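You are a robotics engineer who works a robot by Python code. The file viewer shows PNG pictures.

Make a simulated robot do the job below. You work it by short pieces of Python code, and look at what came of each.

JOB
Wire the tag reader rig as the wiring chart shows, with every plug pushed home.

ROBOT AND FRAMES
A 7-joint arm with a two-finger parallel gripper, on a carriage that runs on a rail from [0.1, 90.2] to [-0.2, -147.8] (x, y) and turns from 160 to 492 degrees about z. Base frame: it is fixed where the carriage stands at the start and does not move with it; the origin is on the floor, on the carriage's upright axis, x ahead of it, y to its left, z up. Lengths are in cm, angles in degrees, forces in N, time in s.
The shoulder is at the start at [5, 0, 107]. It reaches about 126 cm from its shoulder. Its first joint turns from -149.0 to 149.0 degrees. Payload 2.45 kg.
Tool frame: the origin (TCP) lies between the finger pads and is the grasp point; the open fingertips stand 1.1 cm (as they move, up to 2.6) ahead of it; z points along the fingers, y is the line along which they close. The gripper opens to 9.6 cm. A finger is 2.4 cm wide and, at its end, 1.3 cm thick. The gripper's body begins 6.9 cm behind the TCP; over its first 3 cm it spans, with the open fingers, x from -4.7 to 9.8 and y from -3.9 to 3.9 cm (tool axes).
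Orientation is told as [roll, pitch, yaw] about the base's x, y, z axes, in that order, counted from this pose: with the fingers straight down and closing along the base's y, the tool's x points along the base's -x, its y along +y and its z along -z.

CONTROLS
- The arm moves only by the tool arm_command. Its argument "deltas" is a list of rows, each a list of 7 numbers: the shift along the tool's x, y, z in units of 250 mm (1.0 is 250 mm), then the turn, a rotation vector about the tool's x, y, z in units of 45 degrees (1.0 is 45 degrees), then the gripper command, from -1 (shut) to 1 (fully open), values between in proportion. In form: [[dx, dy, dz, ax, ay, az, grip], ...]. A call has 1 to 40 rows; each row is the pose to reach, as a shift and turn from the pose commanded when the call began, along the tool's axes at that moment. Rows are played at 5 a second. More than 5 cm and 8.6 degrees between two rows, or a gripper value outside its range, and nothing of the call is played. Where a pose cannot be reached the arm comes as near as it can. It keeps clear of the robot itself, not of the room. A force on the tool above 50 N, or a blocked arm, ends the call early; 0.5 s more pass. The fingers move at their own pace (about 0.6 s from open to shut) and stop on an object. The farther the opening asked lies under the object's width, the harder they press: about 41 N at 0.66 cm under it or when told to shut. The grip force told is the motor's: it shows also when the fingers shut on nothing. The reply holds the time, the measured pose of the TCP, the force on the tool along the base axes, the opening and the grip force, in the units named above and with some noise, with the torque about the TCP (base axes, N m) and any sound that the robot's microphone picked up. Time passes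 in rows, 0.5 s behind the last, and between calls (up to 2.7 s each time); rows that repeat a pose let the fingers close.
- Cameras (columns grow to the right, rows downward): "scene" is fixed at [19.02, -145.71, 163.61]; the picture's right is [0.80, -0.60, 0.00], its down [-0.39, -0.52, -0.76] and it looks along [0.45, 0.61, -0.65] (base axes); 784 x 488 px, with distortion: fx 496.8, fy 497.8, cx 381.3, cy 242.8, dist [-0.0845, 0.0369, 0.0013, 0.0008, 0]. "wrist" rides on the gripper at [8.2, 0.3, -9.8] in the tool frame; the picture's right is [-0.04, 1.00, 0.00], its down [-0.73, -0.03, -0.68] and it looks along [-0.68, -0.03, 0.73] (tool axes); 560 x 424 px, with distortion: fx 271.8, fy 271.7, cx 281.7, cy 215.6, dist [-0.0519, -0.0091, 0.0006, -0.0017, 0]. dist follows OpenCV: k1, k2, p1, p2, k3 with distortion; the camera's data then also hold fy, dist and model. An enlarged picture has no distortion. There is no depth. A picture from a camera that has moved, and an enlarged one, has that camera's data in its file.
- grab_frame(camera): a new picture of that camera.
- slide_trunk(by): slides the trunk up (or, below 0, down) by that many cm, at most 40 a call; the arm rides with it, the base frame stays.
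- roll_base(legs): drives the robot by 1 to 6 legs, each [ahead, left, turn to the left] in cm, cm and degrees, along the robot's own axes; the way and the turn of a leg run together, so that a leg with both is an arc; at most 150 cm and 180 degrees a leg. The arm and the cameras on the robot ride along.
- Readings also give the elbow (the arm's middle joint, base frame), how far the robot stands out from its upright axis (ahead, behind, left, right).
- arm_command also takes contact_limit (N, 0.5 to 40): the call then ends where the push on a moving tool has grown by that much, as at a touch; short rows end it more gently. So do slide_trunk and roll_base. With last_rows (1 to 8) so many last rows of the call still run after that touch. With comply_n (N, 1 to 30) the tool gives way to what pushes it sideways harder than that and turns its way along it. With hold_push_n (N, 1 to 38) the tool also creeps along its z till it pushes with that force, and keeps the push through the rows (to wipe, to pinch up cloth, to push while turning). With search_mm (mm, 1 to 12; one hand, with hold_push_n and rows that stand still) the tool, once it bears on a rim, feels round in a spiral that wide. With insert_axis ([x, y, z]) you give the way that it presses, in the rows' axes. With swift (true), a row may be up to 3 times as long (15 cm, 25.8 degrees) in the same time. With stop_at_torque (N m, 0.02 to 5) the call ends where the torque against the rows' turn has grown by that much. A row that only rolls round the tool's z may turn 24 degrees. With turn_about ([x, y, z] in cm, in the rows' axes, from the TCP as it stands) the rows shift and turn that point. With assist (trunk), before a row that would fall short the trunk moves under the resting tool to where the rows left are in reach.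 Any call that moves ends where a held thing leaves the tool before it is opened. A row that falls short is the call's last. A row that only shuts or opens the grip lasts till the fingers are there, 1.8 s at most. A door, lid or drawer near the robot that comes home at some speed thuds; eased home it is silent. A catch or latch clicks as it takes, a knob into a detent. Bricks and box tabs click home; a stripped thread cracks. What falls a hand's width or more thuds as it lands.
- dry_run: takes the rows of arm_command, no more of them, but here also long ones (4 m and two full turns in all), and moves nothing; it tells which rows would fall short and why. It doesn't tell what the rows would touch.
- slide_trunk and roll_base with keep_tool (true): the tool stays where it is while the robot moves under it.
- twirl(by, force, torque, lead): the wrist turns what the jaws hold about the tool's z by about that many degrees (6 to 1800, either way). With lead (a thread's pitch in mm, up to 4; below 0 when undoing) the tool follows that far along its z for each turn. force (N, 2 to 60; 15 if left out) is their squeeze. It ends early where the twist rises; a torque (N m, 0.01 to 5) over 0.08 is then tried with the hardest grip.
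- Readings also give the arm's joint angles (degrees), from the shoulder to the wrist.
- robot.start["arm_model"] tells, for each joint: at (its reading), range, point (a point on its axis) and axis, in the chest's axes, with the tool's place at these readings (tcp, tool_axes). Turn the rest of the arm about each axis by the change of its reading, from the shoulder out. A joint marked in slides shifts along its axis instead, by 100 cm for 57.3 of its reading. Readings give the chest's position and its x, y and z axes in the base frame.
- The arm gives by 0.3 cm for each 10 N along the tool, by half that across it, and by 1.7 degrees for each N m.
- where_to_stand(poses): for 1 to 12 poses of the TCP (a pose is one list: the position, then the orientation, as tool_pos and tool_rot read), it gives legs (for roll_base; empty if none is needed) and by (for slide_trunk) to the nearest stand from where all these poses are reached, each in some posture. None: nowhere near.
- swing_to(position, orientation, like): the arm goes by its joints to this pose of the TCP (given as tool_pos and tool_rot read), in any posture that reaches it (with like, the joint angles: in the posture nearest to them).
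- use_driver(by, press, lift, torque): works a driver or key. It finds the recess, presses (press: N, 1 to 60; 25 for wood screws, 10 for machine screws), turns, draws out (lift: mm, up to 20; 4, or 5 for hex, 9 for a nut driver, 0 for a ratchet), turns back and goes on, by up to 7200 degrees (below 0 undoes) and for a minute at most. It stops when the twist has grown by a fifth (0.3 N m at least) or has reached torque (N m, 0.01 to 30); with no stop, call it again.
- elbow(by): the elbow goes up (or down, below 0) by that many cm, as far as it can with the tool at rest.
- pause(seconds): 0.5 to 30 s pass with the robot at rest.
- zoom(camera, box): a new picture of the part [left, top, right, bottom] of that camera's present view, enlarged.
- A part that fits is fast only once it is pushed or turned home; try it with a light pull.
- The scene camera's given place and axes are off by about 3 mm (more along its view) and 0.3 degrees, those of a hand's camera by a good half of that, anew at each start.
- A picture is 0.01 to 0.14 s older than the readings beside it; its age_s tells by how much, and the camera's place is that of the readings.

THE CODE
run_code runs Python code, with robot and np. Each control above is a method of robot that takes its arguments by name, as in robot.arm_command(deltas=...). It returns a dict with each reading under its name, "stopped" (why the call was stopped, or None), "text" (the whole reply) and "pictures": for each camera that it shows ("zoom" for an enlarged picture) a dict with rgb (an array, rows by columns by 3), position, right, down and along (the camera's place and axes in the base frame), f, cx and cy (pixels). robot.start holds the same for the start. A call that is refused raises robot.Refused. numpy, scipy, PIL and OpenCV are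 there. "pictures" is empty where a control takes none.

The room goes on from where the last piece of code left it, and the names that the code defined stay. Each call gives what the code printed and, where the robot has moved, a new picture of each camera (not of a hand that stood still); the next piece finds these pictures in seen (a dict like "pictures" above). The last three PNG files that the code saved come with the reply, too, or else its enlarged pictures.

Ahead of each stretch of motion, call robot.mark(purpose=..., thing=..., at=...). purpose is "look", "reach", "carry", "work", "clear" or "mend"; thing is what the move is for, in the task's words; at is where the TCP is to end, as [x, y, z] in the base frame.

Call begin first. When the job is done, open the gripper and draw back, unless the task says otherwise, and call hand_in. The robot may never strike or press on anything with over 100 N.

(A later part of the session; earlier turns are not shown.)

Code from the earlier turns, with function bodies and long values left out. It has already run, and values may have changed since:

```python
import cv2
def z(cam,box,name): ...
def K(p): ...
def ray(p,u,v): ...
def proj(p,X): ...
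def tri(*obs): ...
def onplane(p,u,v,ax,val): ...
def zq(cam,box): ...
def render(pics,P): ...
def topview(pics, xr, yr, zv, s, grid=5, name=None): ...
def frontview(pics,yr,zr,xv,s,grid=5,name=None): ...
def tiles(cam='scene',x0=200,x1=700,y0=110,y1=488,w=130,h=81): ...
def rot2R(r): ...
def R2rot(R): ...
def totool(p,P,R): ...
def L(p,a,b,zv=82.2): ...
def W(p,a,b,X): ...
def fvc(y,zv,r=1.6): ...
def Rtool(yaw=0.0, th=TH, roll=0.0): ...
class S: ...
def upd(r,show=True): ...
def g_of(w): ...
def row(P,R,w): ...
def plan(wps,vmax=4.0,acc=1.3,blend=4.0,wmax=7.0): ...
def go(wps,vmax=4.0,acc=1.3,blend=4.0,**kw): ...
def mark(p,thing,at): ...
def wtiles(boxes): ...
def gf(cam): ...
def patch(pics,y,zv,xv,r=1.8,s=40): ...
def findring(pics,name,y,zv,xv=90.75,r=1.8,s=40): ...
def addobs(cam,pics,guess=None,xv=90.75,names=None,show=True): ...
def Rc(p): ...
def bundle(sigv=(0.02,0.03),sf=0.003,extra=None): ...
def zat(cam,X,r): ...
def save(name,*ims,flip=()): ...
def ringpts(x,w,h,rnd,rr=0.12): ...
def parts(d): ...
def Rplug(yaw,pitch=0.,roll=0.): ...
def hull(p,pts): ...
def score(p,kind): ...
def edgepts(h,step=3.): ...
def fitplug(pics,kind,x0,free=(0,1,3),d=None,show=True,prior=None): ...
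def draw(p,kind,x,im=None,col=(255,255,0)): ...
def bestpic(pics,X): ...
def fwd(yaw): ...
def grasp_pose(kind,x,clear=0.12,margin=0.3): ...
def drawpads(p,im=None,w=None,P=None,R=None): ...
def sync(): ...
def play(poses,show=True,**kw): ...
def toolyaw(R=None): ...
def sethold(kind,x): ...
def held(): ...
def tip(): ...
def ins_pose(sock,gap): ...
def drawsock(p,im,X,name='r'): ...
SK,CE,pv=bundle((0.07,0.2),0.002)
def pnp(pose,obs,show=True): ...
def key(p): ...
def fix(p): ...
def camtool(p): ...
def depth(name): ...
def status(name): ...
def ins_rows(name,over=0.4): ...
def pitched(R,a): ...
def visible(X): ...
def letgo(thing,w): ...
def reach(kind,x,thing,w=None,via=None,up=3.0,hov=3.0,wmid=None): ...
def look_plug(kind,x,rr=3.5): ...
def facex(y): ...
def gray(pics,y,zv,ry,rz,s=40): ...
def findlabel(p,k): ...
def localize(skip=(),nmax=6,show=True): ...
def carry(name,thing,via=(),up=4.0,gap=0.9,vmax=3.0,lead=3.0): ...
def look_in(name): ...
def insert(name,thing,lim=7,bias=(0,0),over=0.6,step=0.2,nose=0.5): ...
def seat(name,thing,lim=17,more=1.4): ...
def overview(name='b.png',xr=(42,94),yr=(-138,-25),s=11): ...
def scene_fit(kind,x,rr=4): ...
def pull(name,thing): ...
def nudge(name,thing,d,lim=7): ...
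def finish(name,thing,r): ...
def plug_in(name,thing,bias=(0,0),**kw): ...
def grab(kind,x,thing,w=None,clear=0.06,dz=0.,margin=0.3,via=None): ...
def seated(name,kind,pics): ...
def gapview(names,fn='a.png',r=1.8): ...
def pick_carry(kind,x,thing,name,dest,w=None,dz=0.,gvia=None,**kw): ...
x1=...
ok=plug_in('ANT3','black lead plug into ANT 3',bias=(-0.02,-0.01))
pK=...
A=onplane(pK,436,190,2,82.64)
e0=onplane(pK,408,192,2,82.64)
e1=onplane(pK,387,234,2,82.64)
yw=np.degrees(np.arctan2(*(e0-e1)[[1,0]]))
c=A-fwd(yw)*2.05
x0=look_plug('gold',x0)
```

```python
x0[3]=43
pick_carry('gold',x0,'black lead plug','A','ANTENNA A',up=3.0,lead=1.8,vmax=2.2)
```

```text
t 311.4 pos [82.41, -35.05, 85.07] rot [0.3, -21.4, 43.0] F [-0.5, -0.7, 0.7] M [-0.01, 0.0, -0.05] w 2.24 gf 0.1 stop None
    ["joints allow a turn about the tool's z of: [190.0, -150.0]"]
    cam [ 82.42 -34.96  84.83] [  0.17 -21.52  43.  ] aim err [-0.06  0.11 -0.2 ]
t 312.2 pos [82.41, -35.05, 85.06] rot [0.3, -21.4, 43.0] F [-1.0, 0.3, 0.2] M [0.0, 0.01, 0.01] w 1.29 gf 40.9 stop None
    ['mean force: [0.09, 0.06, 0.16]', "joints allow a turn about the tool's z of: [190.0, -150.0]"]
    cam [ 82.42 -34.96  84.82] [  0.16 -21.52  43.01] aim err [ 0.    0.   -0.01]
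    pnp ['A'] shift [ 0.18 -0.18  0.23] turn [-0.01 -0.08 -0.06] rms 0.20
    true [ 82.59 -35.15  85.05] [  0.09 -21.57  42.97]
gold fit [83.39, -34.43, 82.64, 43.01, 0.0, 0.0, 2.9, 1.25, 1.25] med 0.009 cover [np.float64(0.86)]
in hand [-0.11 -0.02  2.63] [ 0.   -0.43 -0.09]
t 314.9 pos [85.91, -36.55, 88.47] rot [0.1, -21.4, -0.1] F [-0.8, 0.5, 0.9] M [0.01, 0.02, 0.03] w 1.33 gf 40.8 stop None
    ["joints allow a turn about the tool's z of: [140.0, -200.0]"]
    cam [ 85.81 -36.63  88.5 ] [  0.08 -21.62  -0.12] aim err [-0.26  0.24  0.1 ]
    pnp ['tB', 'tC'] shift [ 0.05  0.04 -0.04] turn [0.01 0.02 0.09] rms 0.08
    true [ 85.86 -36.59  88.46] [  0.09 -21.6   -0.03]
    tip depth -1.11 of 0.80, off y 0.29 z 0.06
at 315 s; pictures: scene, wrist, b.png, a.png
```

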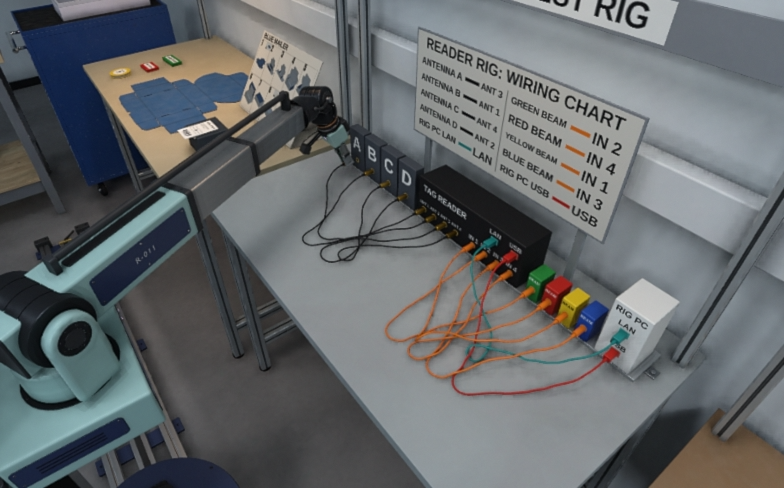

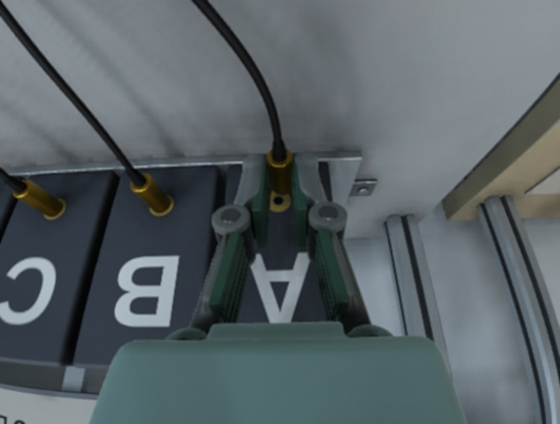

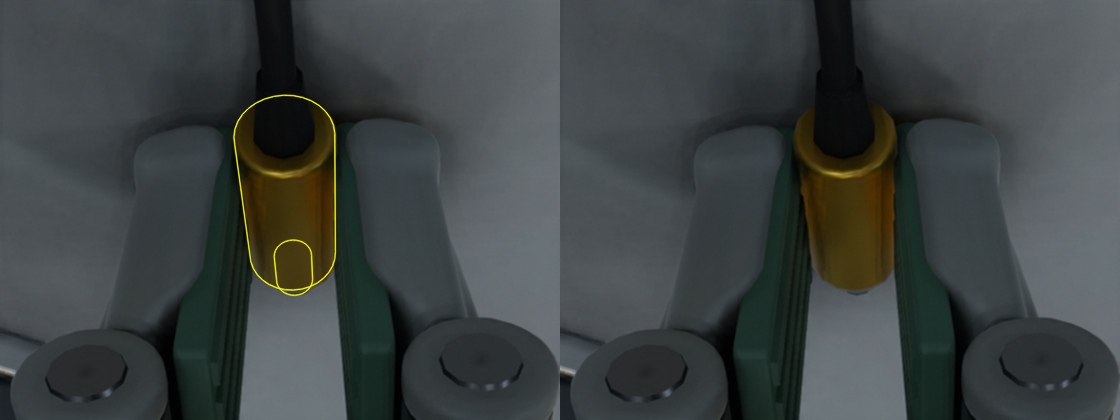

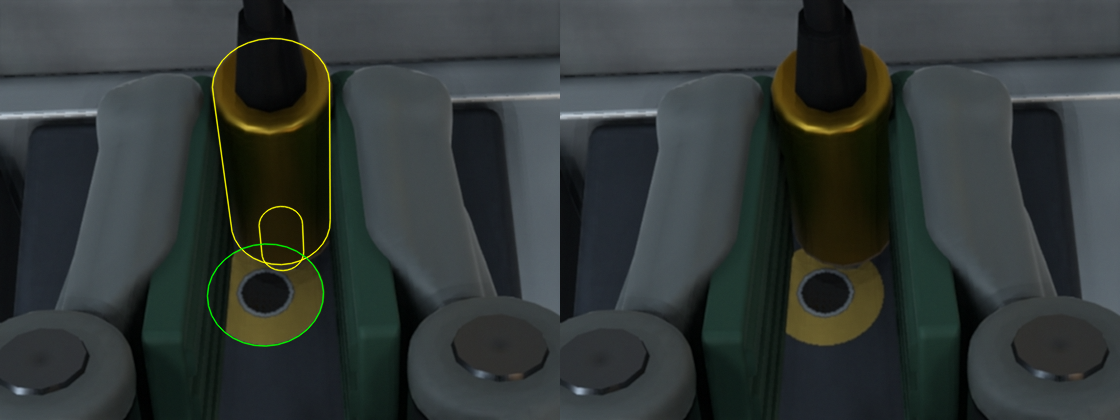

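```python
print(S.P, S.w)
GAIN=0.68; ok=plug_in('A','black lead plug into ANTENNA A',bias=(-0.03,0))
print(ok)
```

```text
[ 85.86 -36.59  88.46] 0.0
t 317.4 pos [87.21, -37.08, 88.47] rot [0.0, -21.1, -0.5] F [0.4, 0.5, 0.3] M [0.06, -0.02, 0.01] w 1.27 gf 41.3 stop stopped in row 10: the force on the tool changed by as much as was asked; the commanded pose now lies on the row's line, as far along as the tool got
    ["joints allow a turn about the tool's z of: [140.0, -200.0]", "stopped in row 10: the force on the tool changed by as much as was asked; the commanded pose now lies on the row's line, as far along as the tool got"]
    cam [ 87.3  -37.07  88.35] [  0.07 -21.22  -0.49] aim err [-1.06 -0.26 -0.07]
    pnp ['tB', 'tC'] shift [0.02 0.17 0.1 ] turn [-0.08 -0.02 -0.07] rms 0.23
    true [ 87.32 -36.91  88.45] [ -0.01 -21.24  -0.52]
    tip depth 0.34 of 0.80, off y -0.06 z 0.03
t 319.3 pos [87.77, -37.01, 88.3] rot [0.4, -21.7, -0.6] F [-4.4, 0.5, 0.7] M [-0.02, 0.13, 0.02] w 1.27 gf 41.0 stop stopped in row 7: the force on the tool changed by as much as was asked; the commanded pose now lies on the row's line, as far along as the tool got
    ["joints allow a turn about the tool's z of: [140.0, -200.0]", 'heard: snap', "stopped in row 7: the force on the tool changed by as much as was asked; the commanded pose now lies on the row's line, as far along as the tool got"]
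    cam [ 87.73 -36.97  88.34] [  0.09 -21.77  -0.57] aim err [-1.34 -0.06 -0.11]
    pnp ['tB'] shift [0.05 0.06 0.05] turn [-0.04 -0.    0.04] rms 0.08
    true [ 87.78 -36.91  88.39] [  0.05 -21.77  -0.52]
    tip depth 0.83 of 0.80, off y -0.06 z 0.00
t 320.2 pos [87.73, -37.01, 88.26] rot [0.5, -22.7, -0.6] F [3.6, 0.5, 2.3] M [-0.02, -0.12, 0.0] w 1.27 gf 41.3 stop None
    ['mean force: [4.12, 0.1, 2.39]', "joints allow a turn about the tool's z of: [140.0, -200.0]"]
    cam [ 87.7  -36.93  88.3 ] [  0.32 -22.74  -0.6 ] aim err [ 0.31 -0.02  0.02]
    pnp ['tB'] shift [0.03 0.02 0.06] turn [-0.03 -0.01  0.02] rms 0.06
    true [ 87.73 -36.91  88.36] [  0.28 -22.75  -0.57]
    tip depth 0.82 of 0.80, off y -0.05 z 0.03
    pull: moved 0.01 HOLDS
True
at 320 s; pictures: scene, wrist, a.png
```

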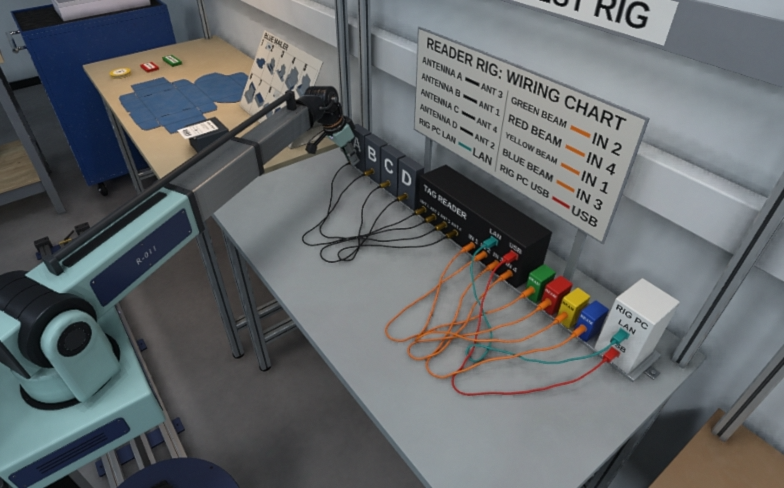

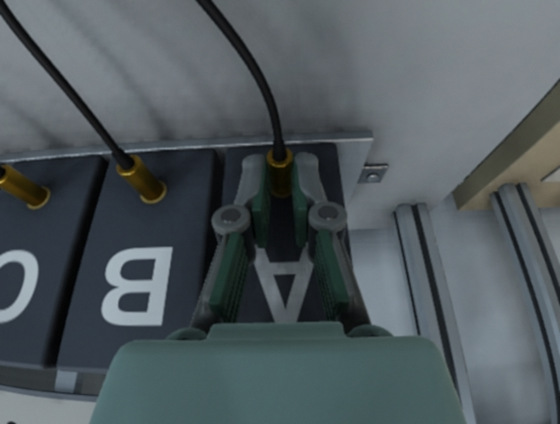

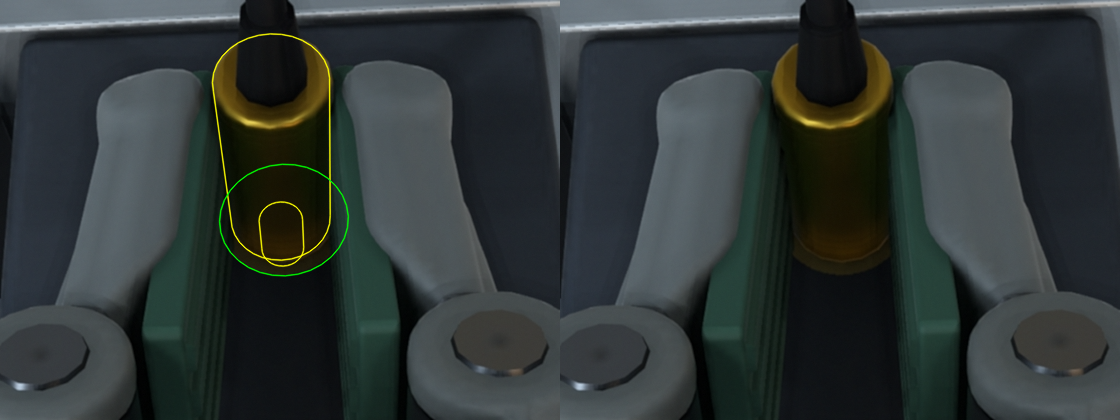

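```python
r=letgo('black lead plug',2.2)
end=np.array([70,-38,103.])
mark('clear','black lead plug',end)
r=go([(S.P-S.R[:,2]*4,S.R,S.w),(end,Rtool(),9.6)])
gapview(['A','B','C','D'],'a.png')
gapview(['ANT1','ANT2','ANT3','ANT4'],'c.png')
T=overview('b.png')
```

```text
t 321.2 pos [87.72, -37.01, 88.25] rot [0.3, -22.7, -0.6] F [0.0, 0.2, -0.4] M [0.05, -0.03, 0.02] w 2.17 gf 0.0 stop None
    ['mean force: [0.16, -0.56, 0.12]', "joints allow a turn about the tool's z of: [140.0, -200.0]"]
    cam [ 87.7  -36.92  88.29] [  0.27 -22.79  -0.6 ] aim err [-0.03 -0.02 -0.07]
t 323.5 pos [69.97, -38.14, 103.08] rot [-0.2, -21.2, 0.2] F [-0.3, 0.5, -0.1] M [0.03, -0.02, -0.02] w 9.59 gf 0.1 stop None
    ["joints allow a turn about the tool's z of: [140.0, -200.0]"]
    cam [ 70.16 -38.19 103.12] [ -0.25 -21.3    0.31] aim err [ 0.16 -0.19  0.12]
at 323 s; pictures: scene, wrist, a.png, c.png, b.png
```

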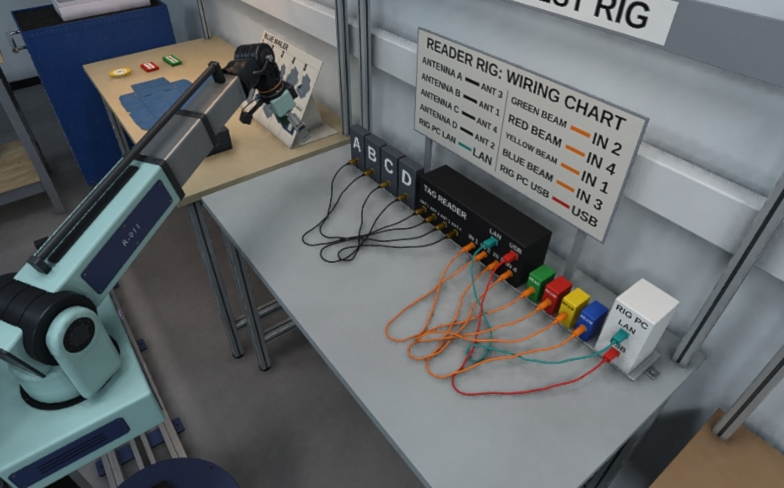

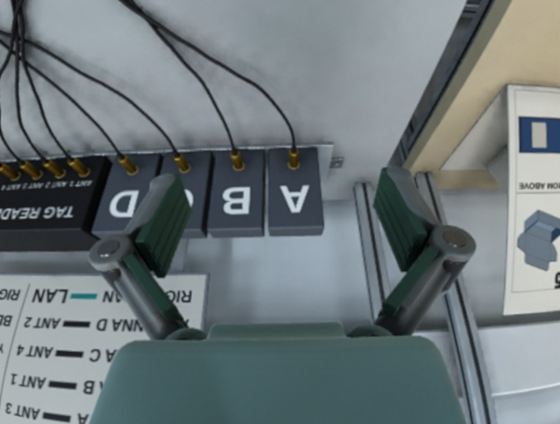

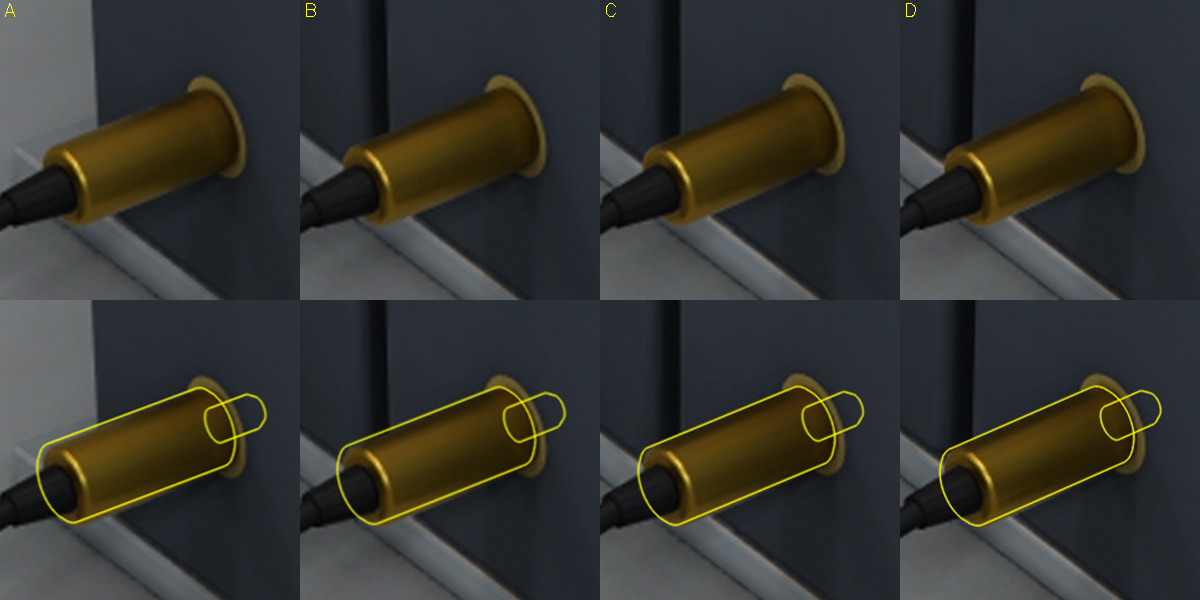

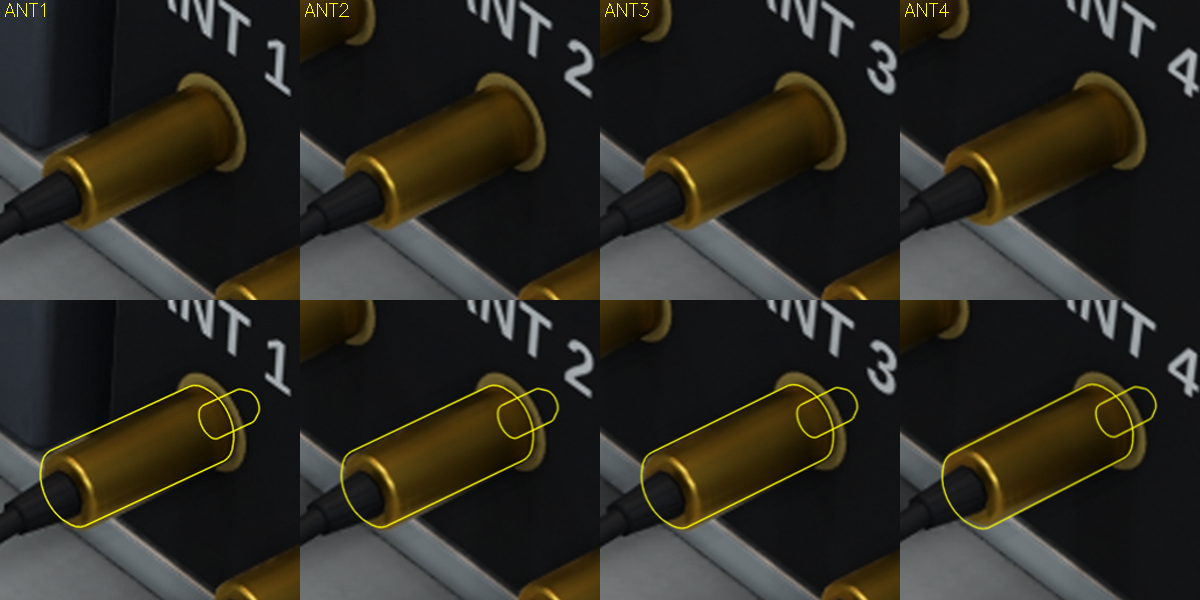

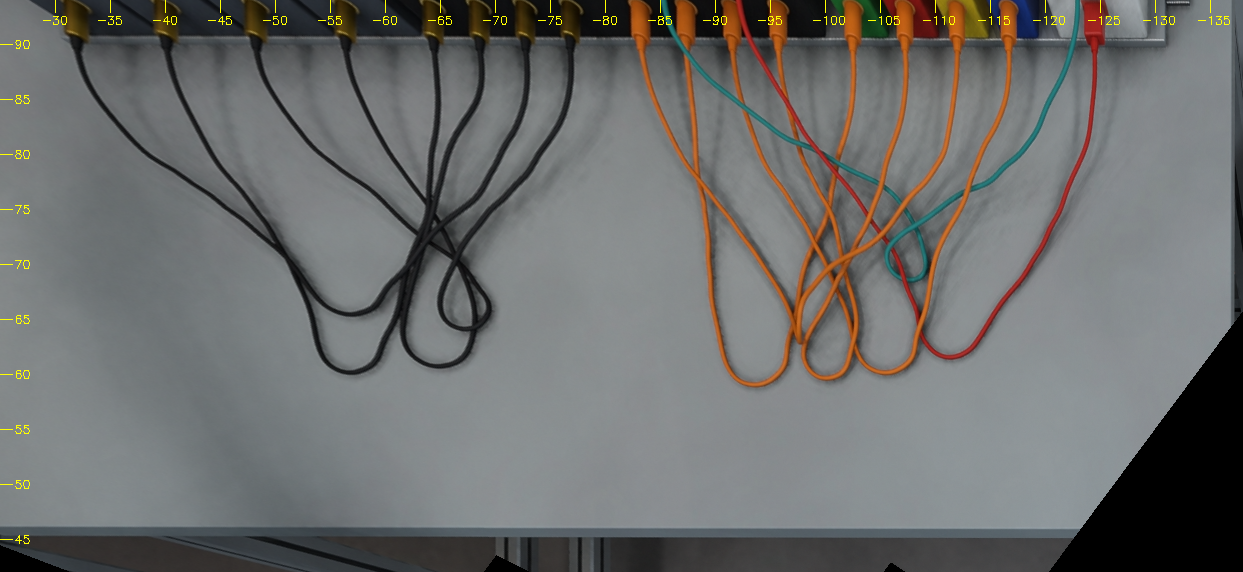

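```python
gapview(['IN1','IN2','IN3','IN4'],'a.png')
gapview(['G','R','Y','Bl'],'b.png')
gapview(['USB','PUSB','LAN','PLAN'],'c.png')
```

```text
at 323 s; pictures: a.png, b.png, c.png
```

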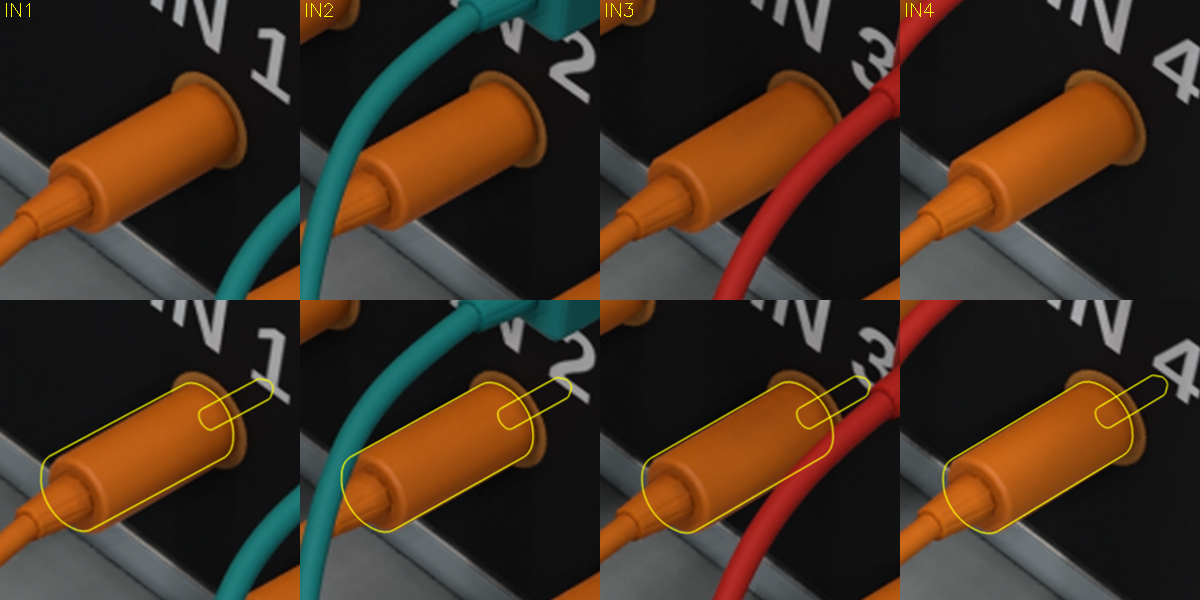

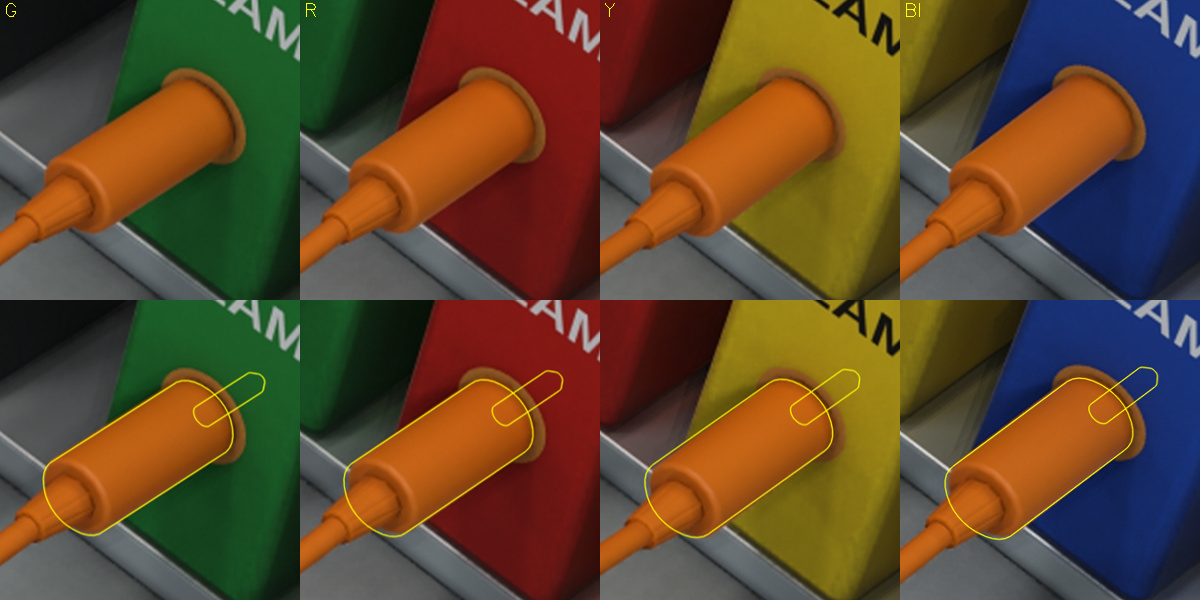

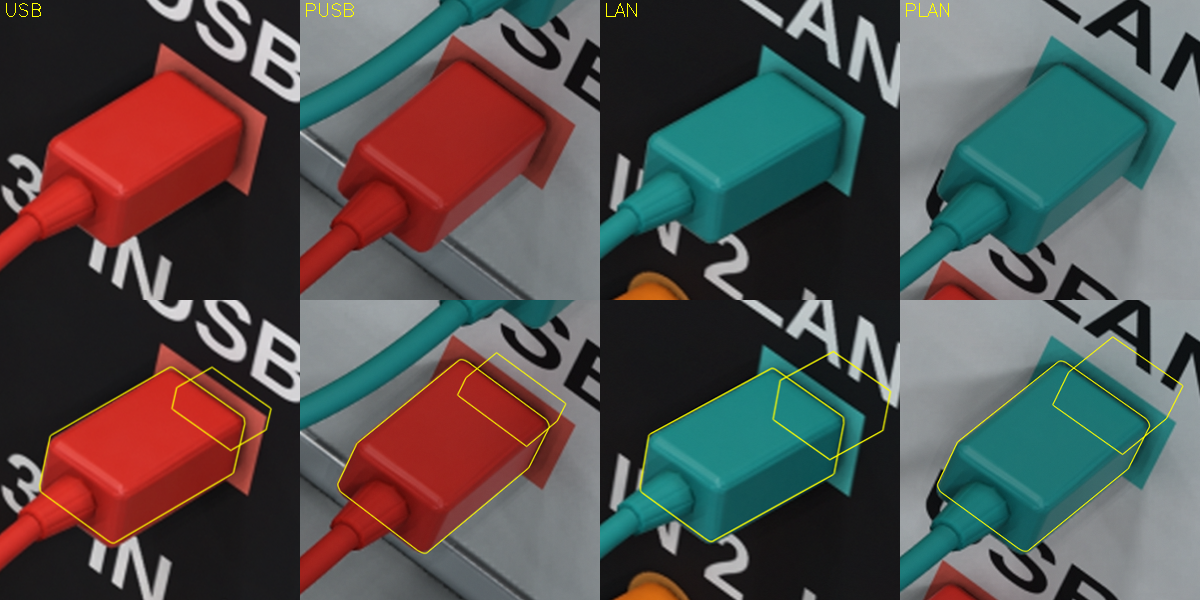

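```python
from PIL import Image
for fn,b in (('a.png',[400,20,660,250]),('b.png',[295,150,475,275]),('c.png',[375,225,640,405])):
    p=robot.zoom(camera='scene',box=b)['pictures']['zoom']
    im=p['rgb'];s=1200/im.shape[1]
    Image.fromarray(cv2.resize(im,None,fx=s,fy=s,interpolation=cv2.INTER_CUBIC)).save(fn)
```

```text
at 323 s; pictures: a.png, b.png, c.png
```

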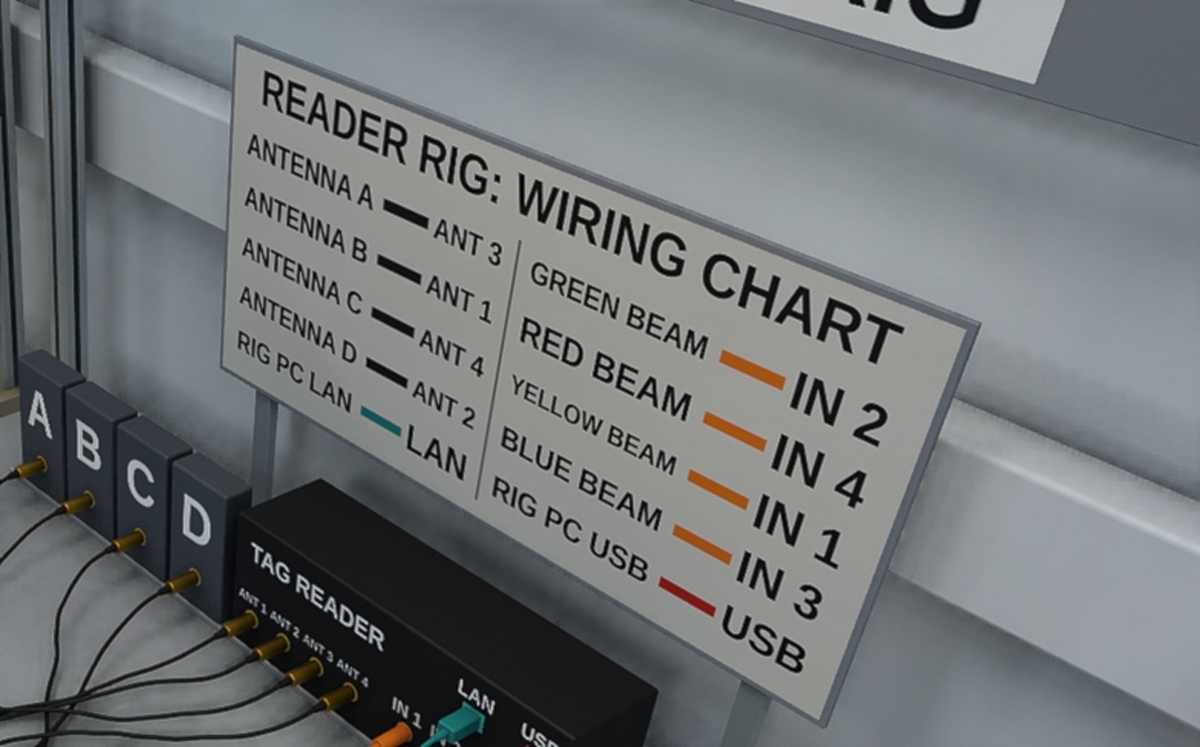

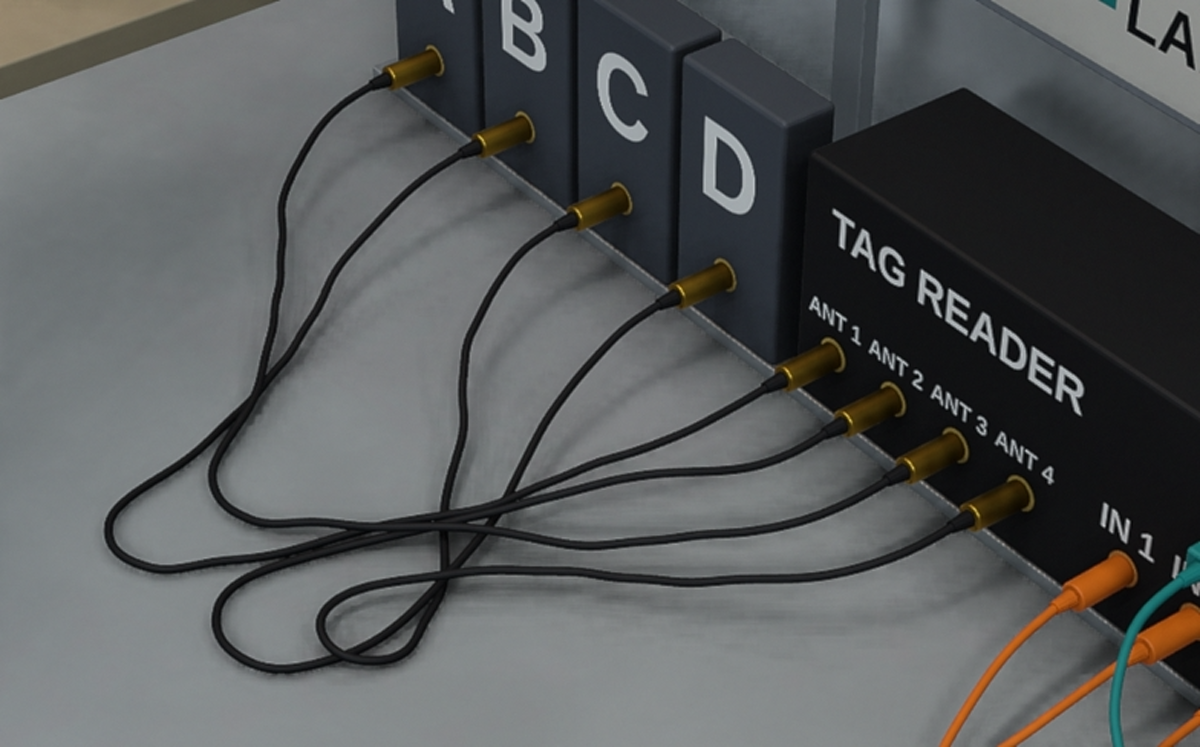

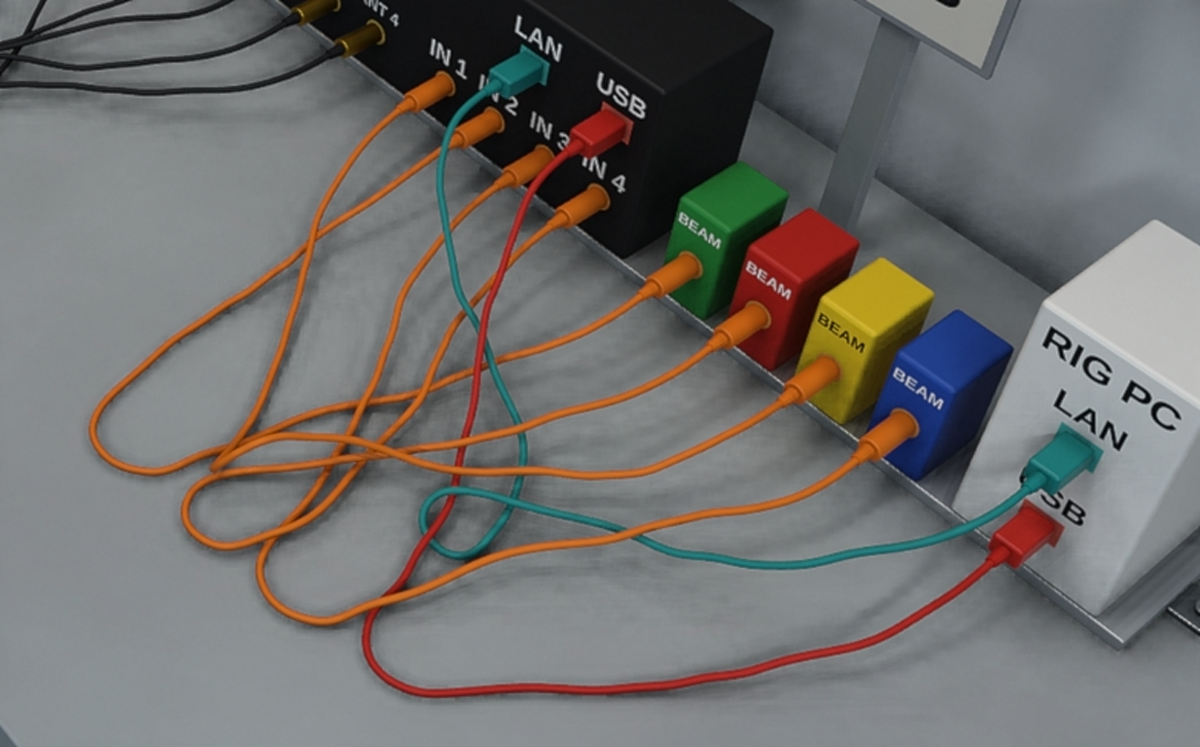

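Request:
hand_in()

```text
Handed in.
```

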